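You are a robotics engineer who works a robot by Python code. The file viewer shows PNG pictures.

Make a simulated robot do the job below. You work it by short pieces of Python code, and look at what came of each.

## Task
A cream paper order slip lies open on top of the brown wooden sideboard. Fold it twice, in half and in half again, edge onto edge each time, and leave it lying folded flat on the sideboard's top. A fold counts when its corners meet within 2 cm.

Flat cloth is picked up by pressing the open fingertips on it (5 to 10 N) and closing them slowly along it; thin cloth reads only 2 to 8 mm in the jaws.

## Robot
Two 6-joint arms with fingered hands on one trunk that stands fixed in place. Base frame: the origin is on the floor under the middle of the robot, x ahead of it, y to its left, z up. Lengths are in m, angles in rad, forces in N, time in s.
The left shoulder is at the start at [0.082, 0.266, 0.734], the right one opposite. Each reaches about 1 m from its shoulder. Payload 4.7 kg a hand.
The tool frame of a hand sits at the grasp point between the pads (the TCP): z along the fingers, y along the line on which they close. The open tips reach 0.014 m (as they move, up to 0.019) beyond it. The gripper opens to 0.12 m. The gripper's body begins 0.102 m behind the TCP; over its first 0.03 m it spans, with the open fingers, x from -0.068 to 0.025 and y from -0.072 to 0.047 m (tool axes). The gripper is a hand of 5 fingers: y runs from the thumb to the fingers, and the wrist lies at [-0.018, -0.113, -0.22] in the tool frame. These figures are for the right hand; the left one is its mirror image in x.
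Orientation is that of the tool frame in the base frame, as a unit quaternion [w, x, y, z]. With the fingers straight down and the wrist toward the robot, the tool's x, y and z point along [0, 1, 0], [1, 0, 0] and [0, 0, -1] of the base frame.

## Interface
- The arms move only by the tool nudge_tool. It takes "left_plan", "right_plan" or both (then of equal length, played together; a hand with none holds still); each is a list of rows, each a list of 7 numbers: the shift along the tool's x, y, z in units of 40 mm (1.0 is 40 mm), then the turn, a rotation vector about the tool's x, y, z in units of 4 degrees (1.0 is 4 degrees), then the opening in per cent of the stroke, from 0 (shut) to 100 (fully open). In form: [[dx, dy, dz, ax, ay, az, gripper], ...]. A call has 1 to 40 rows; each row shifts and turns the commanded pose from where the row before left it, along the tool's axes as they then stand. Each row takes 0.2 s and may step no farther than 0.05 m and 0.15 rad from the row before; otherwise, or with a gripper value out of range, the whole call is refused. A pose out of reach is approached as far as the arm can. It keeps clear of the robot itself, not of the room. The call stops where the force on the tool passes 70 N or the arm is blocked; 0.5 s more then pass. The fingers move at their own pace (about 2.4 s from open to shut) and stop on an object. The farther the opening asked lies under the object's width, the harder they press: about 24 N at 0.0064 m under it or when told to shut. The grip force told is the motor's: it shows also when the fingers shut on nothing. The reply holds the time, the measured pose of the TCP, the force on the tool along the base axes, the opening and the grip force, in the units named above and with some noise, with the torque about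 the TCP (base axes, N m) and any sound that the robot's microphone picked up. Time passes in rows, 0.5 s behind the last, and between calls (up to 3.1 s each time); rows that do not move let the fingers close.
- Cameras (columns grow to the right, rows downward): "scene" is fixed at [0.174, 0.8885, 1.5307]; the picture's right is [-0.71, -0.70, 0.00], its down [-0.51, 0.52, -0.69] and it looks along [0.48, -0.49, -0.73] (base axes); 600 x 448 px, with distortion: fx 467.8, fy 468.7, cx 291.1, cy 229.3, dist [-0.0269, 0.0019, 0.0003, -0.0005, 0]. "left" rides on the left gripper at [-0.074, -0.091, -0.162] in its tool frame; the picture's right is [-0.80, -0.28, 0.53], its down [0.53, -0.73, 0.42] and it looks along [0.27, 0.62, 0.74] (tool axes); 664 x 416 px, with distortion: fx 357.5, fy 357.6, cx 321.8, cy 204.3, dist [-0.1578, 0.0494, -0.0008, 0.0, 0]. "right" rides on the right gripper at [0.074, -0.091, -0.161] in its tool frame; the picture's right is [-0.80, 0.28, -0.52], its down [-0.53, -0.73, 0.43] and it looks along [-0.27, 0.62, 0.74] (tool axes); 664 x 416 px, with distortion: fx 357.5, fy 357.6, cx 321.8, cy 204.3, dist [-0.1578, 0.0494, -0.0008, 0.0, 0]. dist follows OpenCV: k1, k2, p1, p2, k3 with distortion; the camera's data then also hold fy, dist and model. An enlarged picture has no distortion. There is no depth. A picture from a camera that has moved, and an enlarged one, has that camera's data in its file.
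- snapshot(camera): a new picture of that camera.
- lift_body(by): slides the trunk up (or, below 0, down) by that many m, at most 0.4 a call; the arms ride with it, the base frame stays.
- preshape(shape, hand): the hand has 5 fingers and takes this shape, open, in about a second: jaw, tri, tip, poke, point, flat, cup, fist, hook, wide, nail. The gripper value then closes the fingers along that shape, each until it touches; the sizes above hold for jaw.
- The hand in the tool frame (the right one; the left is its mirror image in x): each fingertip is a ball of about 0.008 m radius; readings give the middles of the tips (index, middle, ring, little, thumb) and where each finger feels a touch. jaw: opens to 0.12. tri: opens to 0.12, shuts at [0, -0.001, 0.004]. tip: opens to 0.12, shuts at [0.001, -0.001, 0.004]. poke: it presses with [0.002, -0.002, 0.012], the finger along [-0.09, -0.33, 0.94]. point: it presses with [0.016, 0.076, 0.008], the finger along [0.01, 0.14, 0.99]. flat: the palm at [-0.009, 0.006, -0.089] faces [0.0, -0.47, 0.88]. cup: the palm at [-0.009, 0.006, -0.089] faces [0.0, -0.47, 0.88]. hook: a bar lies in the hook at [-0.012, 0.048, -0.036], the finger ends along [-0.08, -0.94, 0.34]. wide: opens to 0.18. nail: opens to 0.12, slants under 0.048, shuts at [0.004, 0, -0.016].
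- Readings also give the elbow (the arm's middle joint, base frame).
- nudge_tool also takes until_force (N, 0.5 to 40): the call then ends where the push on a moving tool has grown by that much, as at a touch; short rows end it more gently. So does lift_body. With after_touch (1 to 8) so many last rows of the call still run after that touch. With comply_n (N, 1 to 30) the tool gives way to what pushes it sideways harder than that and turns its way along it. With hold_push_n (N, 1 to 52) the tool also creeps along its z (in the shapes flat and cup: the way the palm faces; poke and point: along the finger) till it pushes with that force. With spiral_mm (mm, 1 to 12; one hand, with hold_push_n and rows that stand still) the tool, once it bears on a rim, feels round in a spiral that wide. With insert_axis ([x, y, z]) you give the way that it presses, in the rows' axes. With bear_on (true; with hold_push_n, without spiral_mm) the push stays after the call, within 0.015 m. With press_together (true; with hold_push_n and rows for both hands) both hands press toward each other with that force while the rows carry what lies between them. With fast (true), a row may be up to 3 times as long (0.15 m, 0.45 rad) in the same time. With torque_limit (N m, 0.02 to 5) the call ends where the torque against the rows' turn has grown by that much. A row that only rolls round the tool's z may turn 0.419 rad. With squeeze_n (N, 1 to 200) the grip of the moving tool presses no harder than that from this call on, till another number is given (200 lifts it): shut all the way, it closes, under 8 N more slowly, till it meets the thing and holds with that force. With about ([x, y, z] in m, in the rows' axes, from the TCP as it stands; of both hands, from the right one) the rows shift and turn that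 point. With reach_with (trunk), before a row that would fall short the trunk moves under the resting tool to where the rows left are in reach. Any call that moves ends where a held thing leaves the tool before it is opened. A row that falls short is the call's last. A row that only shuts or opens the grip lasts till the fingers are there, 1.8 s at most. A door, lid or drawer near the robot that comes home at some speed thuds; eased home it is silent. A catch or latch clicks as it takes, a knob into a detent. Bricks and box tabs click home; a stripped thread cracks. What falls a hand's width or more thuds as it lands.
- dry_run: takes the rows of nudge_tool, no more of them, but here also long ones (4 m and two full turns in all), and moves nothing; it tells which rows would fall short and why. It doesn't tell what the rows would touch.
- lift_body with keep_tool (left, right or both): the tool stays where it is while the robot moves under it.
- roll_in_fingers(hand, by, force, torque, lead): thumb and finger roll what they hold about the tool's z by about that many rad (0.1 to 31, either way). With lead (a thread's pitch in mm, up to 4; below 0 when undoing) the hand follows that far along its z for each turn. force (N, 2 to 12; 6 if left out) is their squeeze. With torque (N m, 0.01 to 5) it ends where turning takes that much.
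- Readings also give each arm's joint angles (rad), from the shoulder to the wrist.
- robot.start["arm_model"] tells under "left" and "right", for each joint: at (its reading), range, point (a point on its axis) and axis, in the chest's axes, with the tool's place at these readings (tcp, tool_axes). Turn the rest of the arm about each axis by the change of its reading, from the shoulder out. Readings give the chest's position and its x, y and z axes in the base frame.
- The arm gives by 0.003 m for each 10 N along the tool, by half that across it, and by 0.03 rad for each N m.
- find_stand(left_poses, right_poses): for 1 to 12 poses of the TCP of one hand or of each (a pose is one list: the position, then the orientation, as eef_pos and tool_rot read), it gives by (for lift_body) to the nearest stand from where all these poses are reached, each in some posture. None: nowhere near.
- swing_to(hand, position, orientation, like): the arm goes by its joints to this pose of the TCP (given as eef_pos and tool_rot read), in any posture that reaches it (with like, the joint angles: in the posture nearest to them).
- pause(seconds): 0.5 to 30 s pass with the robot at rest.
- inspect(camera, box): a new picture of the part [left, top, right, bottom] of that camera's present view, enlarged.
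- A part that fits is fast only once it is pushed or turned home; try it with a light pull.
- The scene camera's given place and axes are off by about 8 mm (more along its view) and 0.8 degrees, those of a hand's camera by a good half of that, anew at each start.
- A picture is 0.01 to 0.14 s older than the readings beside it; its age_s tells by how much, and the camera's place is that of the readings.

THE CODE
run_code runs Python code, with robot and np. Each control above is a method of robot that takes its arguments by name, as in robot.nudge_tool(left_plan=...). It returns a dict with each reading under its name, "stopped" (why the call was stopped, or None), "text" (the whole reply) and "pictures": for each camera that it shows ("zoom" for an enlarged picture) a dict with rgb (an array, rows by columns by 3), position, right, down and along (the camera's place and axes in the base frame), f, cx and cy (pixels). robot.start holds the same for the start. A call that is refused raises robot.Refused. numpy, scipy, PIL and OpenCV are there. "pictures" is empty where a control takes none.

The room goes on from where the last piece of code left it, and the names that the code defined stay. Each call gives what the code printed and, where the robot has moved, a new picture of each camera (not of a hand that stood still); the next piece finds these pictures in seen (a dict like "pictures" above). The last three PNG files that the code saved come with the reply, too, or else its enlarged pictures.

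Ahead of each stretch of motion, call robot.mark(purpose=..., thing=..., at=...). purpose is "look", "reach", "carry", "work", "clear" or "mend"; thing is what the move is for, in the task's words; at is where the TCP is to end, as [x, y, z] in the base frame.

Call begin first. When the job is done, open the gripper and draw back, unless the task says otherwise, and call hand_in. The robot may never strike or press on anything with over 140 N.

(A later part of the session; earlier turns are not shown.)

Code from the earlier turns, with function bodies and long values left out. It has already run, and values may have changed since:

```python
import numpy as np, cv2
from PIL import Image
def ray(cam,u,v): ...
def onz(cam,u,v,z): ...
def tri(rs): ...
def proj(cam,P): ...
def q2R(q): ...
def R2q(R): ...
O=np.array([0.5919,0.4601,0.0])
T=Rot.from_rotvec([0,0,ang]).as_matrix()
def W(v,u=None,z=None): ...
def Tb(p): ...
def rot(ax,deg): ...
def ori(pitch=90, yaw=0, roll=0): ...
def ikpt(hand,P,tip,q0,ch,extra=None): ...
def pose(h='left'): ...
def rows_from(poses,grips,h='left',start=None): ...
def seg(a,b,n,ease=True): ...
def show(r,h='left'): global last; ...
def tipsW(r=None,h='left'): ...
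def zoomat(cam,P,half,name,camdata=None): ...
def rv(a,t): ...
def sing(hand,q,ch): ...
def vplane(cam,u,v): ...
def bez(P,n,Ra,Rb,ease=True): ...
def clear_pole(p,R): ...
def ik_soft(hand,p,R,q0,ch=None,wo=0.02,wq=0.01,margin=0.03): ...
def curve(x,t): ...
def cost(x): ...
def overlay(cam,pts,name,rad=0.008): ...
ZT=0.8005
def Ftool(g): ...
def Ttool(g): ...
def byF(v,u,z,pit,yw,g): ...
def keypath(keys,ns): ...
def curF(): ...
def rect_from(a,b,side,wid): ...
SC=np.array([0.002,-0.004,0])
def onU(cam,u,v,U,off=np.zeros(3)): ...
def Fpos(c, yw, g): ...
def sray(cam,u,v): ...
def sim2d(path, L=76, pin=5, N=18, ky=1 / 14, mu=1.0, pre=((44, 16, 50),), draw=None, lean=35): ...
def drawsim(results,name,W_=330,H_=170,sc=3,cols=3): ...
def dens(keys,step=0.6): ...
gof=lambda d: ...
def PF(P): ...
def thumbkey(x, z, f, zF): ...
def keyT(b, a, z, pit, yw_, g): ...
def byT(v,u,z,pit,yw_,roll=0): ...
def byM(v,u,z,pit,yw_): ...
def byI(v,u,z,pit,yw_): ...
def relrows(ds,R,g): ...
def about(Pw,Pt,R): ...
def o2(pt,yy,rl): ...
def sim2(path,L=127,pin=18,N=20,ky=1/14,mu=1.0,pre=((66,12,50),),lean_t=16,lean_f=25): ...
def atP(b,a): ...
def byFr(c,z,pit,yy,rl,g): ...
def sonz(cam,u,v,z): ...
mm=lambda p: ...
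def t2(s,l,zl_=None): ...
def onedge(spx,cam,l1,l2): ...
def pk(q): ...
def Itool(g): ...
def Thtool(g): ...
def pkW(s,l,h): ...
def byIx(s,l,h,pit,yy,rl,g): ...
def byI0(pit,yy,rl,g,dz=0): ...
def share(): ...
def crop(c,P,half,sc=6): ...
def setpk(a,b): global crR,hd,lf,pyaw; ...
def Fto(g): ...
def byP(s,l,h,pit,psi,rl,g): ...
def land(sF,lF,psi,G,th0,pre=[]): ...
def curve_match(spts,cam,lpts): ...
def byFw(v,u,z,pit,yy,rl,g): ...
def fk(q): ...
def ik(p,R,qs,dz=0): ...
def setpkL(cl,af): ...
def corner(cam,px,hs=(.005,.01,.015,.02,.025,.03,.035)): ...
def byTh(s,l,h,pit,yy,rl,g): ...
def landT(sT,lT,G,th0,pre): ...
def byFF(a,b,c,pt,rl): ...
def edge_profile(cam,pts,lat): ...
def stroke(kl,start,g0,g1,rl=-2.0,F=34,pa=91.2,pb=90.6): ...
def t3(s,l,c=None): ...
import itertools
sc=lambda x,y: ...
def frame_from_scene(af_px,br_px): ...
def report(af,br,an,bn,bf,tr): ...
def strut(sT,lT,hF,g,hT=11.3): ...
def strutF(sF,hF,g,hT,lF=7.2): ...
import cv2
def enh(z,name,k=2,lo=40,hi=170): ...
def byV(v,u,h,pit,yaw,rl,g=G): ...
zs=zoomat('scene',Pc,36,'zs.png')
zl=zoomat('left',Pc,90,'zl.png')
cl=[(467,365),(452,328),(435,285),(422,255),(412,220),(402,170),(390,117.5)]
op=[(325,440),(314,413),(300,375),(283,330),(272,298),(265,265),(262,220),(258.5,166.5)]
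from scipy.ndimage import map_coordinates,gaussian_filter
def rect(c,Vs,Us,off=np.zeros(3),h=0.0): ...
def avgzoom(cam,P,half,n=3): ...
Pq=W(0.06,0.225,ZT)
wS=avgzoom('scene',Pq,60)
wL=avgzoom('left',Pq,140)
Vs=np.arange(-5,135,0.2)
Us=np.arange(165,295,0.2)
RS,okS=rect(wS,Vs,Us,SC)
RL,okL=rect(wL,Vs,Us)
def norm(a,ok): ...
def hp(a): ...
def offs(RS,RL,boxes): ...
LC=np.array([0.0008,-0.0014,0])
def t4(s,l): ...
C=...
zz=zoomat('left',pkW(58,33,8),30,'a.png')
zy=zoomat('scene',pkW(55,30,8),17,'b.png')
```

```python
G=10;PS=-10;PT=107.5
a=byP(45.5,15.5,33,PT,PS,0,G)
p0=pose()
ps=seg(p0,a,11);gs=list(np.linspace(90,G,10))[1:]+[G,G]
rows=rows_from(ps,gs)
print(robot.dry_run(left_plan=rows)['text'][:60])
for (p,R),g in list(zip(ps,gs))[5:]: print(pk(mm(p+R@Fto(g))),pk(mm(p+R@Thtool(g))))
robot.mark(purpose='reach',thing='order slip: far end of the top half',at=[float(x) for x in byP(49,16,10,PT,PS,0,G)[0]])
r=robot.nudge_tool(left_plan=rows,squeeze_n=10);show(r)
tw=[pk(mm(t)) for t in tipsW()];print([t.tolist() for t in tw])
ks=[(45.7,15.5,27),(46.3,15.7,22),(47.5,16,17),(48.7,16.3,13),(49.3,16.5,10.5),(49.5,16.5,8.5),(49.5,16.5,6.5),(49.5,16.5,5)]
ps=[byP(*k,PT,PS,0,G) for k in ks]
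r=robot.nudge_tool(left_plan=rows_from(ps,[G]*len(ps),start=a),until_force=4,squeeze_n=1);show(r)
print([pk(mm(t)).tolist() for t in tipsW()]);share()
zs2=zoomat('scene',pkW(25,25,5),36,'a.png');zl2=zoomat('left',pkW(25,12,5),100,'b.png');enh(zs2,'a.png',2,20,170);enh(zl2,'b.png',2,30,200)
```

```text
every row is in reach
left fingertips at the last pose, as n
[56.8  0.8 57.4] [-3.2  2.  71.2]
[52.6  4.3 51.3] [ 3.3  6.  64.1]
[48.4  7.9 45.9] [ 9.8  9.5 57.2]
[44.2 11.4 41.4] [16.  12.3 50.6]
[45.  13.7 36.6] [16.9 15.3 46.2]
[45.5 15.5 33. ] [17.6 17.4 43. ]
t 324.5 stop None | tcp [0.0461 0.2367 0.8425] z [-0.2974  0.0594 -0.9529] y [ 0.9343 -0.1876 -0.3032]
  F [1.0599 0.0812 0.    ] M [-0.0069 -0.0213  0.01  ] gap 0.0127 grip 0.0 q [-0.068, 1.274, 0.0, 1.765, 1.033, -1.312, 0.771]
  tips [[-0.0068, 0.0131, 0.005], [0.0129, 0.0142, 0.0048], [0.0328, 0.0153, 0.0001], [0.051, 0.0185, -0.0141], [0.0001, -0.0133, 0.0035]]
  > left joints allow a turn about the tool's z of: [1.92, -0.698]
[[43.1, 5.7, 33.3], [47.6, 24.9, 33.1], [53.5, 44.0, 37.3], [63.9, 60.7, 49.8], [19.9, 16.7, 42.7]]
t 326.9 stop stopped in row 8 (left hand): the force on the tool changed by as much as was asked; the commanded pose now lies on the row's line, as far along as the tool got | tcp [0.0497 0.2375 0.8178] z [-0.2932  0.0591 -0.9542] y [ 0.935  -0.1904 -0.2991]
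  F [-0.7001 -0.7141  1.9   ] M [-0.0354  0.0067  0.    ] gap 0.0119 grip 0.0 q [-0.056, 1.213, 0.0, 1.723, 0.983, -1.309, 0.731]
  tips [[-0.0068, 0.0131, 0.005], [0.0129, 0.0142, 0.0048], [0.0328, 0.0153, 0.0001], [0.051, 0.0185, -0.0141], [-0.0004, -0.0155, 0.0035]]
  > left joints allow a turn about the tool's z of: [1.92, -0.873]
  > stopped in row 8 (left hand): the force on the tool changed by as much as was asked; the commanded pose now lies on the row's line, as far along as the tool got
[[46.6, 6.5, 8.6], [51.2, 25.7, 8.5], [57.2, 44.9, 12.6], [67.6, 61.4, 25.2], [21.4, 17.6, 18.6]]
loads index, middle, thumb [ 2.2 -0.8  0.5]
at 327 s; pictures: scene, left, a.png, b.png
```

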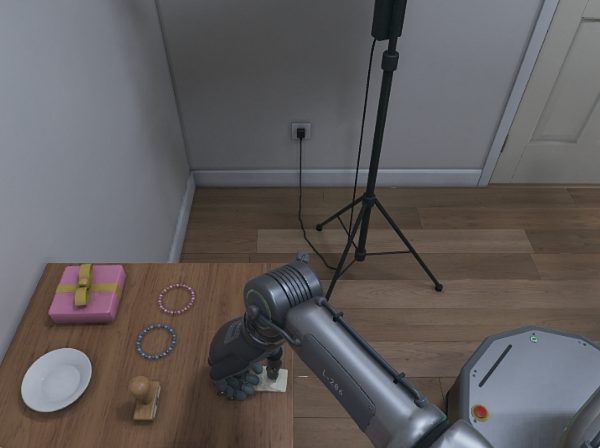

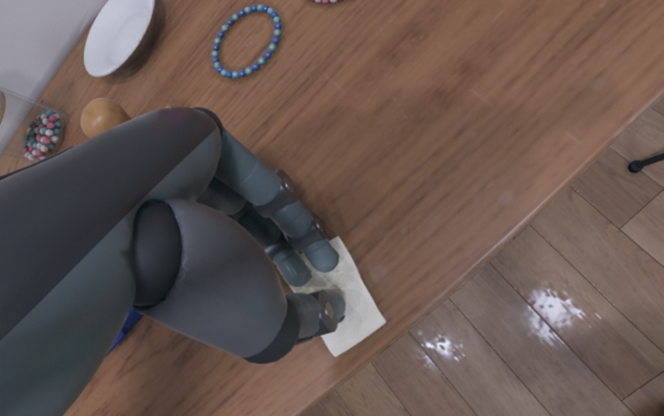

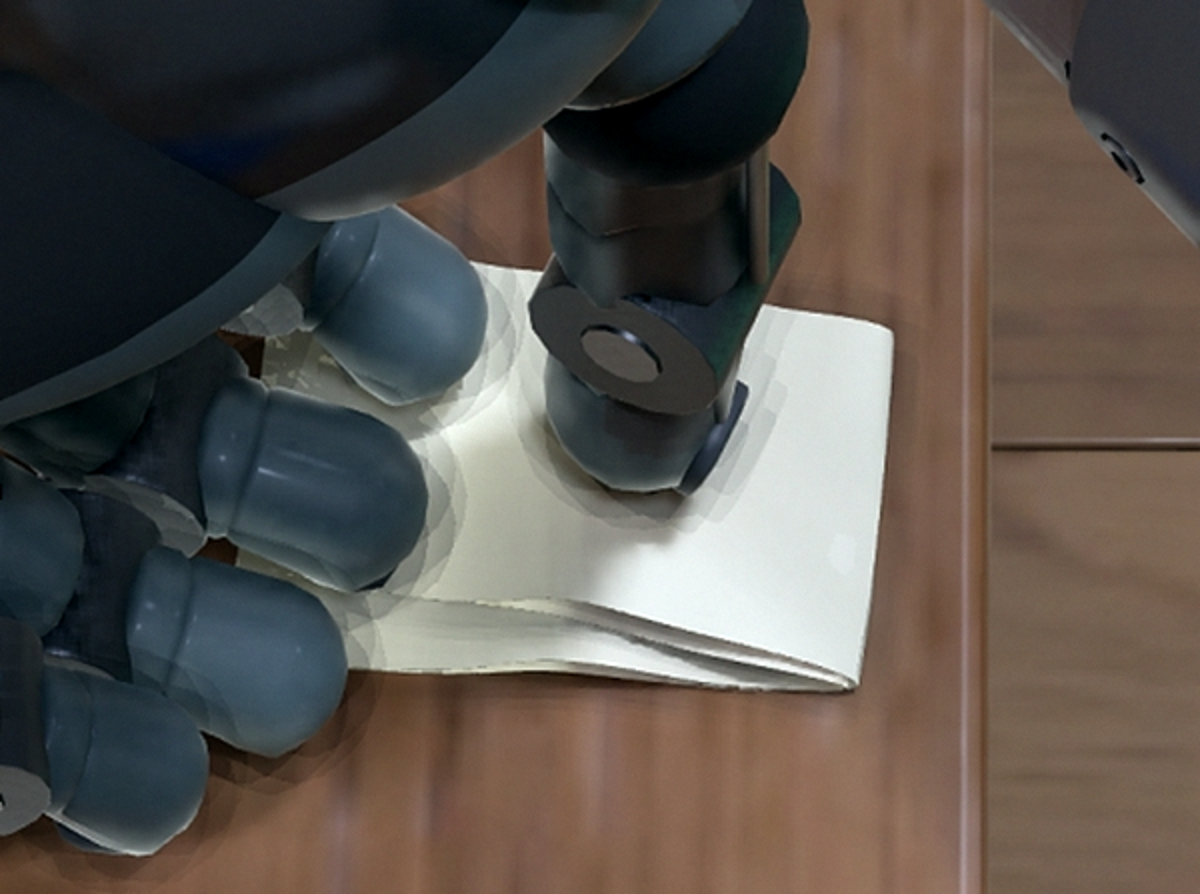

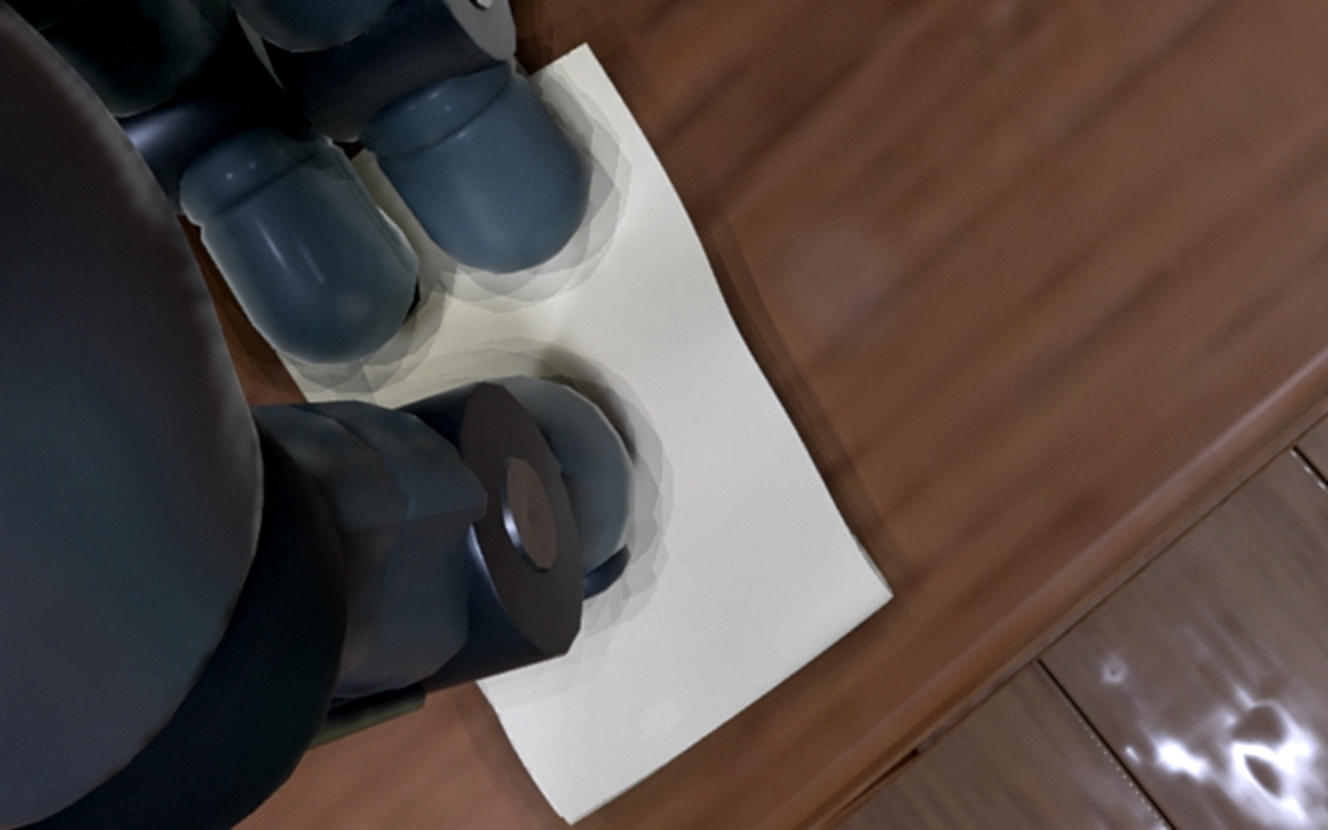

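```python
print('nose',pk(mm(sonz(zs2,446,166,ZT+.002))),pk(mm(sonz(zs2,429,342,ZT+.003))))
p,R=pose();f0=pk(mm(p+R@Fto(G)));print(f0)
st=byP(*f0,PT,PS,0,G)
seq=[(0,107.5),(3,107),(8,106),(13,104),(16,101),(16.5,97.5),(16,94.5),(15.6,92),(15.4,90.5),(15.4,90.5)]
ps=[byP(f0[0]+d,f0[1],f0[2]+0.6*(107.5-q)/17,q,PS,0,G) for d,q in seq]
robot.mark(purpose='work',thing='order slip: lay the top half flat',at=[float(x) for x in ps[-1][0]])
r=robot.nudge_tool(left_plan=rows_from(ps,[G]*len(ps),start=st),hold_push_n=7,squeeze_n=1);show(r)
print([pk(mm(t)).tolist() for t in tipsW()]);share()
zs2=zoomat('scene',pkW(38,25,5),36,'a.png');zl2=zoomat('left',pkW(42,12,5),100,'b.png');enh(zs2,'a.png',2,20,190);enh(zl2,'b.png',2,30,220)
```

```text
nose [-1.2  5.4  2. ] [ 0.8 43.   3. ]
[49.2 16.   8.3]
t 329.7 stop None | tcp [0.0619 0.2375 0.8159] z [ 0.0006 -0.0019 -1.    ] y [ 0.9806 -0.196   0.001 ]
  F [-1.774   0.6189  9.3   ] M [-0.091  -0.0928 -0.02  ] gap 0.0114 grip 0.2 q [-0.216, 1.222, 0.0, 1.874, 0.667, -1.052, 0.963]
  tips [[-0.007, 0.0156, 0.0059], [0.013, 0.0151, 0.0054], [0.0328, 0.0153, 0.0001], [0.051, 0.0185, -0.0141], [-0.0004, -0.0155, 0.0035]]
  > left joints allow a turn about the tool's z of: [2.443, -1.047]
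[[63.4, 5.8, 9.5], [66.3, 25.6, 10.0], [70.0, 45.1, 15.3], [76.3, 62.4, 29.4], [33.9, 17.7, 11.9]]
loads index, middle, thumb [ 9.5 -0.6  0.4]
at 330 s; pictures: scene, left, a.png, b.png
```

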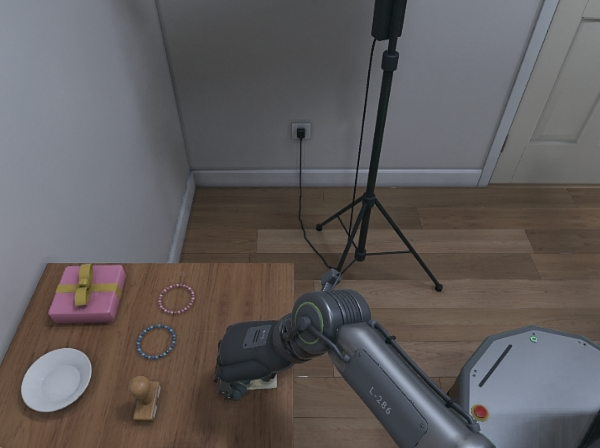

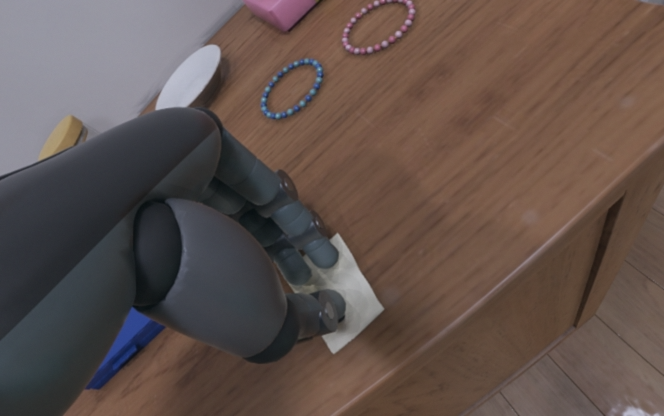

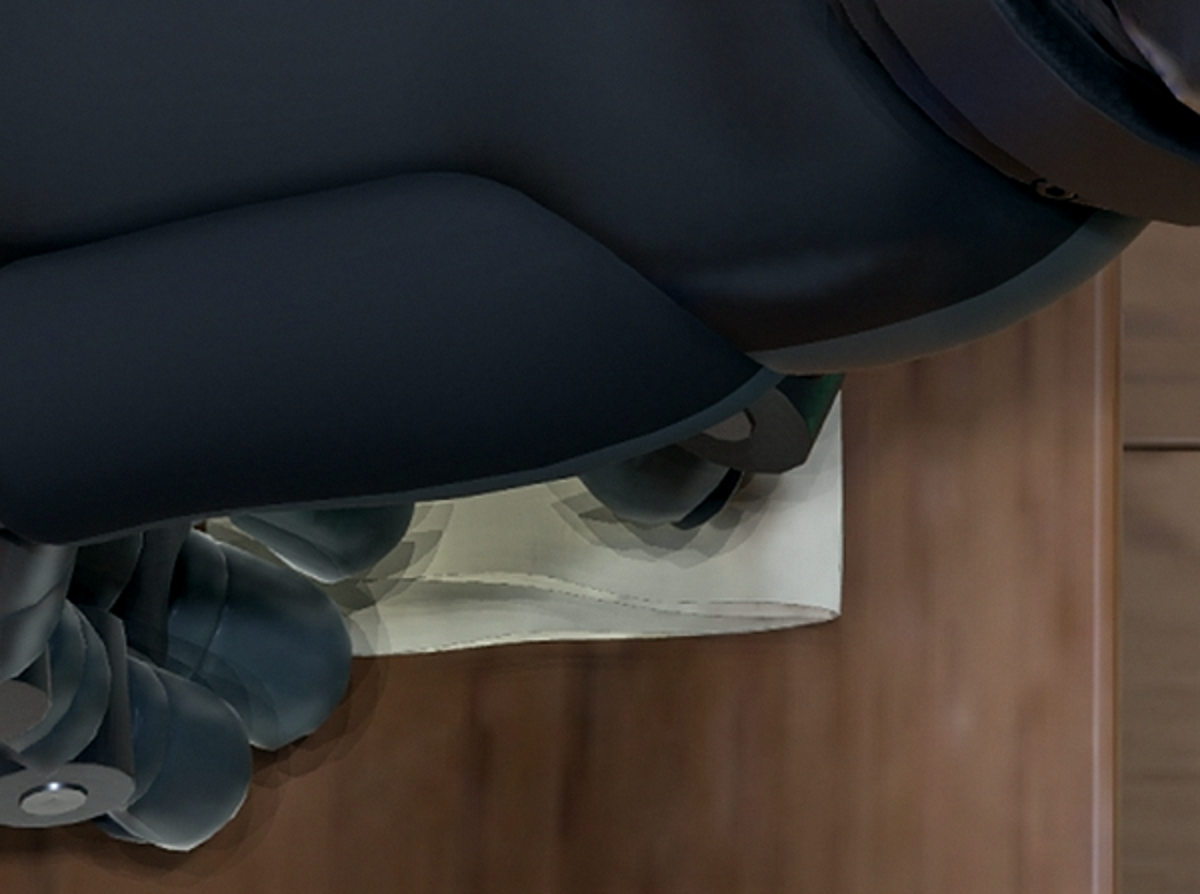

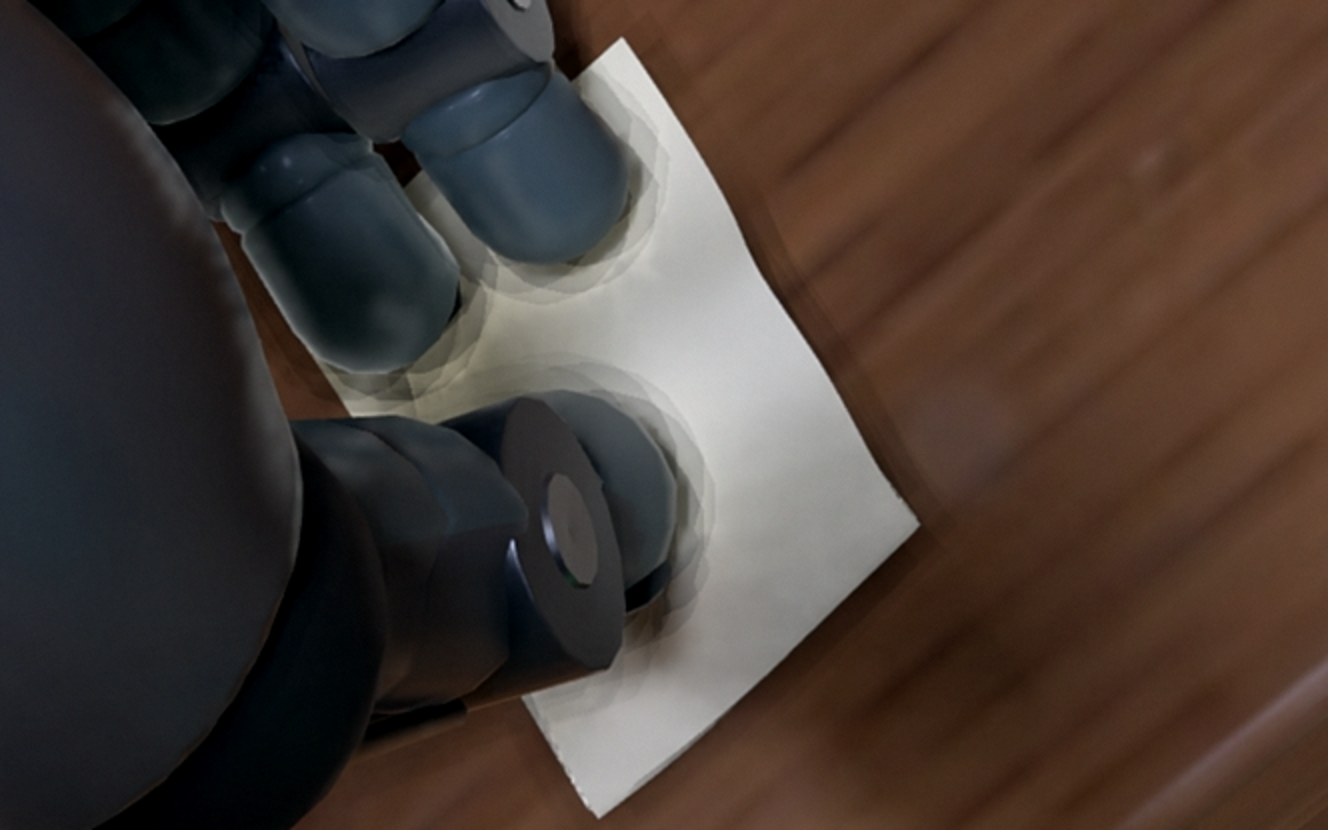

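```python
p,R=pose();f1=pk(mm(p+R@Fto(G)))
st=byP(*f1,90.5,PS,0,G)
a=[byP(f1[0]-d,f1[1],f1[2]+h,q,PS,0,G) for d,h,q in ((0,3,92),(0.7,10,94),(1.5,21,95))]
insp=(W(0.046,0.2035,0.905),o2(95,2,0))
ps=a+seg(a[-1],insp,9);gs=[G]*3+list(np.linspace(G,100,9))[1:]+[100]
robot.mark(purpose='clear',thing='order slip',at=[float(x) for x in insp[0]])
r=robot.nudge_tool(left_plan=rows_from(ps,gs,start=st),squeeze_n=10);show(r)
Pc=W(0.061,0.243,ZT+.006)
zs=zoomat('scene',Pc,36,'zs.png');zl=zoomat('left',Pc,95,'zl.png')
Pq=W(0.06,0.225,ZT);wS=zoomat('scene',Pq,60,'s.png');wL=zoomat('left',Pq,140,'s.png')
RS,okS=rect(wS,Vs,Us,SC);RL,okL=rect(wL,Vs,Us)
print(offs(RS,RL,[(520,260,660,460),(520,470,640,600),(180,40,380,160),(70,40,200,160)]))
Image.fromarray(np.clip(np.hstack([RS,RL])*1.6,0,255).astype(np.uint8)).save('c.png')
enh(zs,'a.png');enh(zl,'b.png')
```

```text
t 332.7 stop None | tcp [0.0473 0.2038 0.9008] z [-0.0844 -0.0064 -0.9964] y [ 0.996   0.0299 -0.0846]
  F [1.0529 0.7883 0.6   ] M [-0.0003  0.0283 -0.01  ] gap 0.0791 grip 0.1 q [-0.054, 1.323, 0.0, 2.005, 0.794, -1.428, 1.241]
  tips [[-0.0066, 0.0481, 0.0046], [0.0135, 0.0497, 0.005], [0.0328, 0.0488, 0.0013], [0.0505, 0.0515, -0.0155], [-0.0005, -0.0483, 0.0033]]
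  > left joints allow a turn about the tool's z of: [2.443, -0.524]
[(np.float64(-0.4), np.float64(0.8), 0.27), (np.float64(-0.8), np.float64(1.2000000000000002), 0.77), (np.float64(-0.4), np.float64(0.4), 0.98), (np.float64(-0.4), np.float64(0.2), 0.98)]
at 333 s; pictures: scene, left, c.png, a.png, b.png
```

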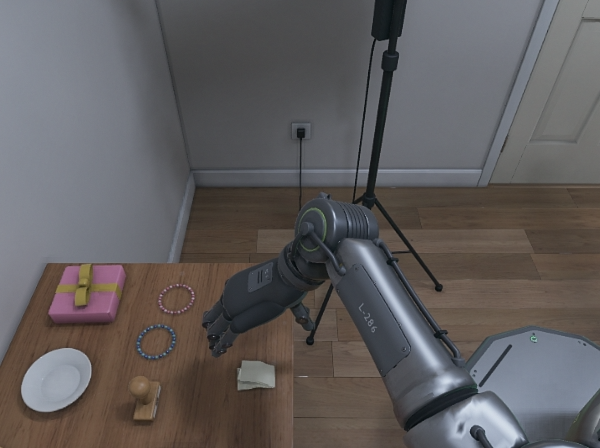

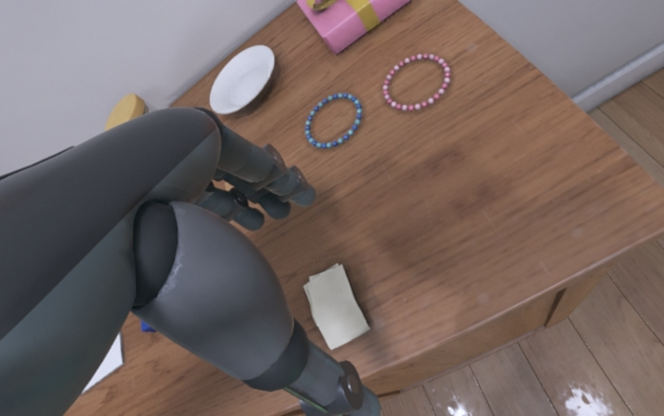

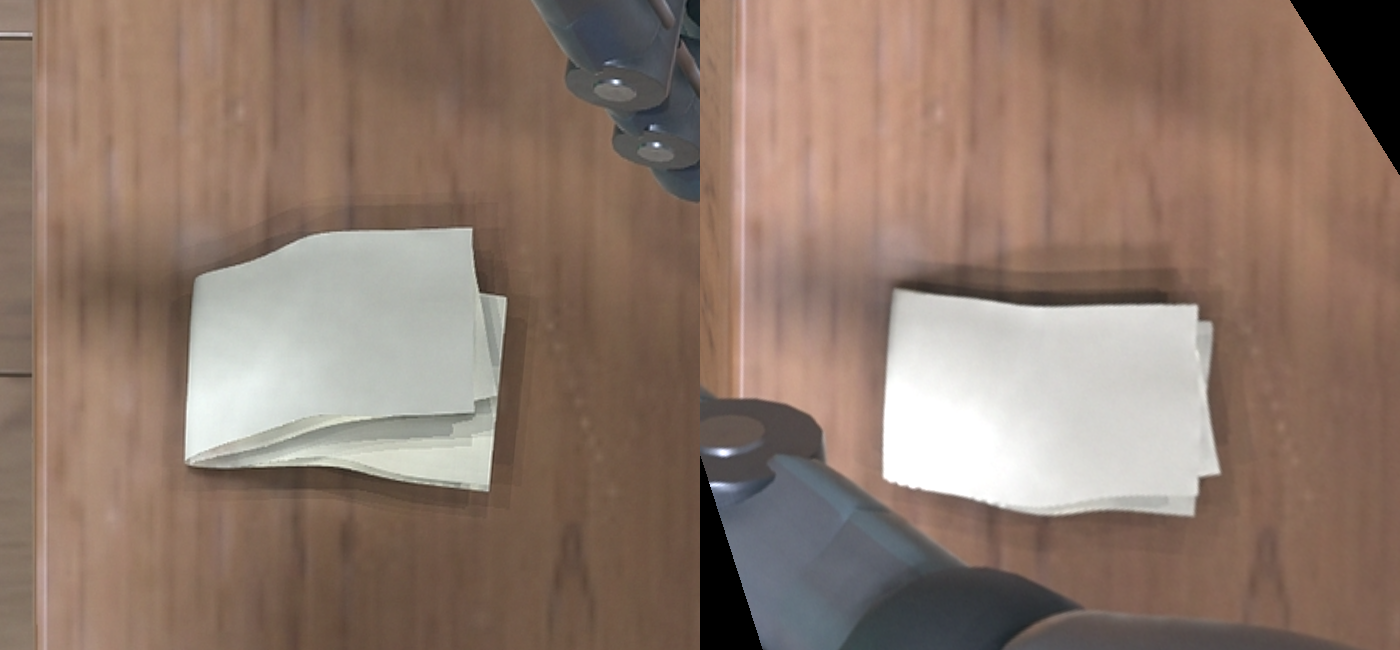

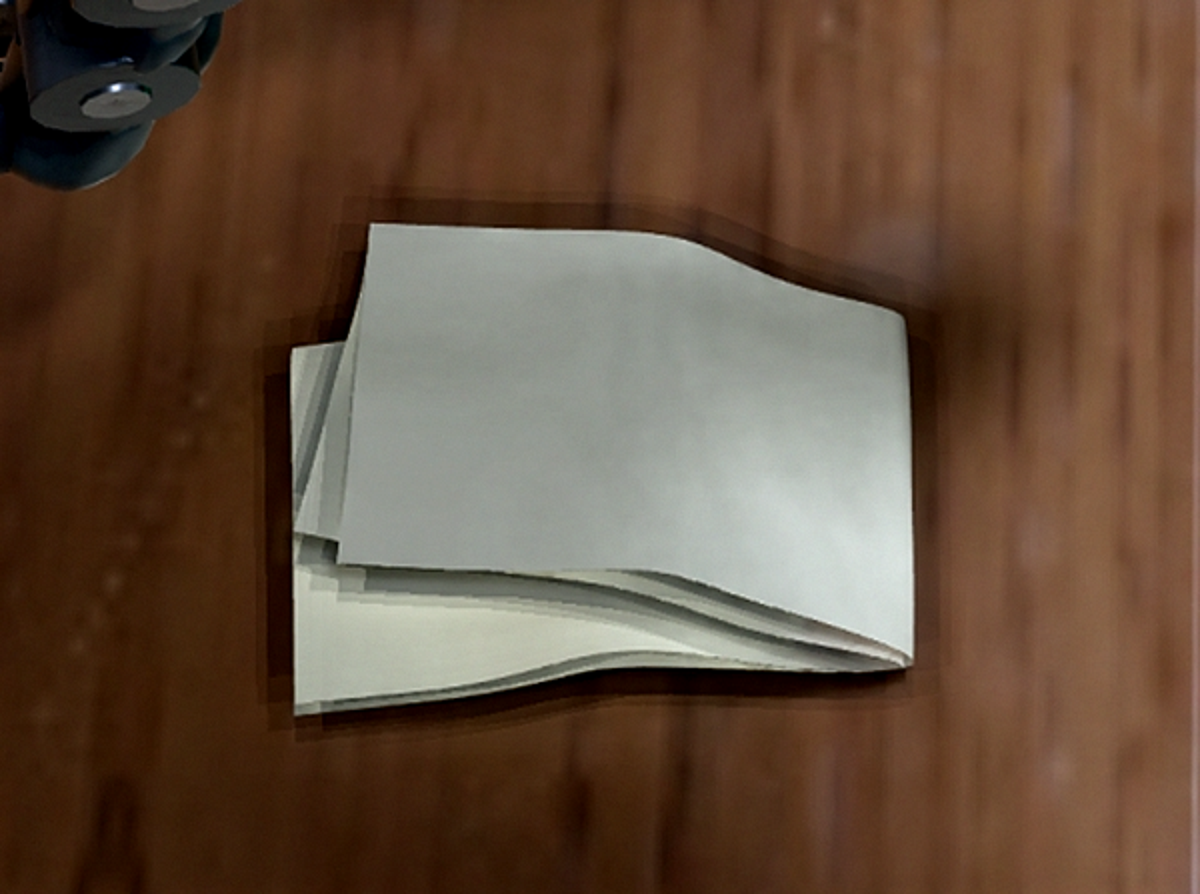

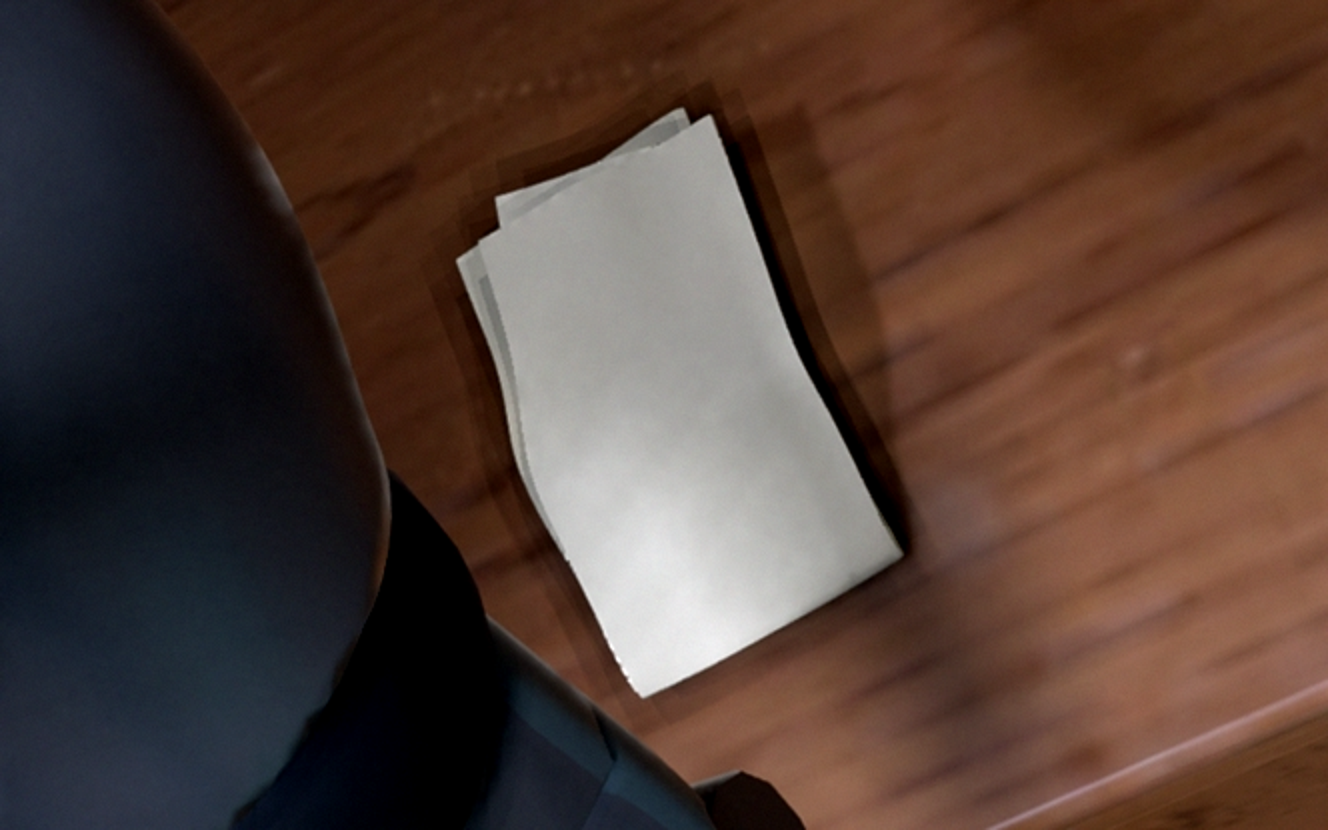

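```python
def calib(boxes):
    global LC
    A,_=rect(wS,Vs,Us,SC);B,_=rect(zl,Vs,Us);o=offs(A,B,boxes);print(o)
    return o
o=calib([(180,60,380,170),(380,70,480,170),(70,100,180,220),(545,300,600,480)])
LC=-np.array([np.mean([x[0] for x in o]),np.mean([x[1] for x in o]),0])/1000;print(LC)
frame_from_scene((147.5,358),(145.5,174.5))
def full(pts,cl_s,cl_l,op_s,op_l,af):
    C={k:t4(*v)[0] for k,v in pts.items()};print(C,[t4(*v)[1] for v in pts.values()])
    C['Af']=pk(mm(sonz(zs,*af,ZT+(C['Bf'][2]-1.5)/1000)))
    print({a+b:round(float(np.linalg.norm(C[a]-C[b])),1) for a,b in list(itertools.combinations(['An','Bn','Bf','Af'],2))+[('tR','bR')]})
    z2=dict(zl);z2['position']=np.array(zl['position'])+T@LC
    print('closed',[x[:3] for x in curve_match(cl_s,z2,cl_l)]);print('open',[x[:3] for x in curve_match(op_s,z2,op_l)])
pts=dict(An=((168.5,281.5),(239,120.5)),Bn=((147.5,265),(248,98)),Bf=((147.5,353),(228,130)),tR=((185,111.5),(355.5,57.5)),bR=((145.5,174.5),(341.5,54)),noseC=((452.5,158),(451.5,277)),noseO=((456.5,332),(321.5,349)))
full(pts,[(450,157),(425,150),(400,143),(370,131),(345,120),(320,116),(280,115),(230,113)],[(451.5,277),(436,248),(420,212),(404,183),(394,163),(376,110),(355.5,57.5)],
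 [(452,326),(425,316),(400,307),(370,297),(345,288),(325,285),(280,285.5),(230,284)],[(321.5,349),(300,312),(284,280),(268,245),(261,215),(255,180),(239,120.5)],(147.5,358))
```

```text
[(np.float64(-0.4), np.float64(0.4), 0.99), (np.float64(5.0), np.float64(1.4000000000000001), 0.21), (np.float64(-0.4), np.float64(0.6000000000000001), 0.97), (np.float64(5.0), np.float64(-5.0), 0.11)]
[-0.0023  0.0006 -0.    ]
yaw 5.3 corner [ 34.3 219.3]
{'An': array([55.1, 31.7, 16.3]), 'Bn': array([59.3, 27.5, 15.4]), 'Bf': array([60.1, 40.8,  5.3]), 'tR': array([51.4, -4. , 16.6]), 'bR': array([60.3,  2.8,  4.6]), 'noseC': array([-1.8,  3. ,  2.2]), 'noseO': array([-0.5, 40.3,  2.7])} [1.6, 1.4, 1.6, 1.5, 1.6, 1.4, 1.6]
{'AnBn': 6.0, 'AnBf': 15.1, 'AnAf': 16.5, 'BnBf': 16.7, 'BnAf': 17.4, 'BfAf': 2.2, 'tRbR': 16.4}
closed [[-0.1, 3.0, 3.7], [5.0, 2.3, 6.1], [9.9, 1.4, 8.4], [15.7, 0.4, 12.4], [20.7, -0.6, 15.9], [25.6, -1.4, 16.9], [33.6, -2.4, 16.8], [43.6, -3.4, 17.4]]
open [[1.9, 40.0, 5.9], [7.0, 39.2, 9.6], [11.7, 38.2, 12.5], [17.4, 37.2, 15.7], [22.1, 36.1, 18.1], [25.9, 35.4, 18.6], [34.7, 34.1, 17.3], [44.5, 32.8, 17.1]]
at 333 s; pictures: none, as the robot has not moved
```

```python
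LC=np.array([0.0005,-0.0008,0])
full(pts,[(450,157),(425,150),(400,143),(370,131),(345,120),(320,116),(280,115),(230,113)],[(451.5,277),(436,248),(420,212),(404,183),(394,163),(376,110),(355.5,57.5)],
 [(452,326),(425,316),(400,307),(370,297),(345,288),(325,285),(280,285.5),(230,284)],[(321.5,349),(300,312),(284,280),(268,245),(261,215),(255,180),(239,120.5)],(147.5,358))
```

```text
{'An': array([56.5, 30.6, 15.8]), 'Bn': array([60.7, 26.3, 14.9]), 'Bf': array([61.5, 39.8,  4.7]), 'tR': array([52.7, -5.2, 16.2]), 'bR': array([61.7,  1.7,  4.2]), 'noseC': array([-0.4,  2. ,  1.3]), 'noseO': array([ 0.9, 39.3,  1.8])} [0.0, 0.1, 0.1, 0.0, 0.1, 0.1, 0.1]
{'AnBn': 6.1, 'AnBf': 15.3, 'AnAf': 16.6, 'BnBf': 16.9, 'BnAf': 18.0, 'BfAf': 1.5, 'tRbR': 16.5}
closed [[-0.1, 1.9, 1.4], [5.0, 1.3, 4.2], [9.9, 0.4, 6.4], [15.8, -0.8, 10.1], [20.7, -1.7, 13.8], [25.6, -2.2, 15.3], [33.7, -3.2, 15.2], [43.7, -4.3, 15.6]]
open [[1.8, 38.8, 3.4], [7.0, 38.1, 7.2], [11.7, 37.3, 10.5], [17.5, 36.3, 13.7], [22.2, 35.3, 16.5], [26.0, 34.8, 17.3], [34.8, 33.7, 16.4], [44.5, 32.2, 15.6]]
at 333 s; pictures: none, as the robot has not moved
```

```python
c=robot.snapshot(camera='scene')['pictures']['scene'];s0=robot.start['pictures']['scene']['rgb']
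A=np.hstack([s0[230:,:320],c['rgb'][230:,:320]])
Image.fromarray(A).resize((A.shape[1]*2,A.shape[0]*2),Image.BICUBIC).save('a.png')
l=robot.snapshot(camera='left')['pictures']['left'];Image.fromarray(l['rgb']).save('b.png')
```

```text
at 333 s; pictures: a.png, b.png
```

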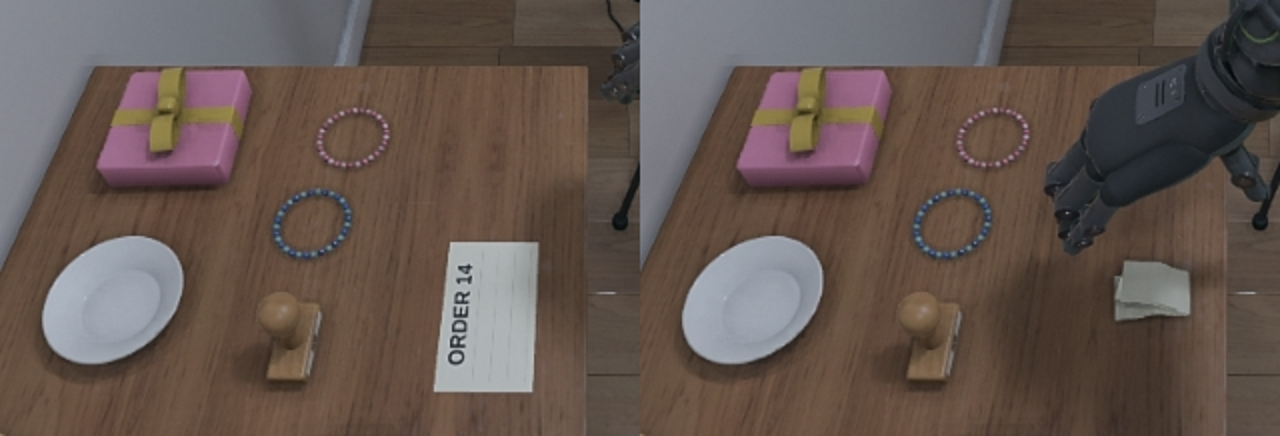

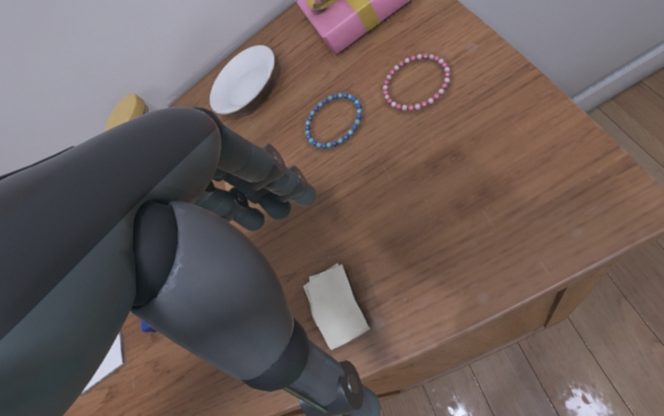

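Request:
hand_in()

```text
Handed in.
```

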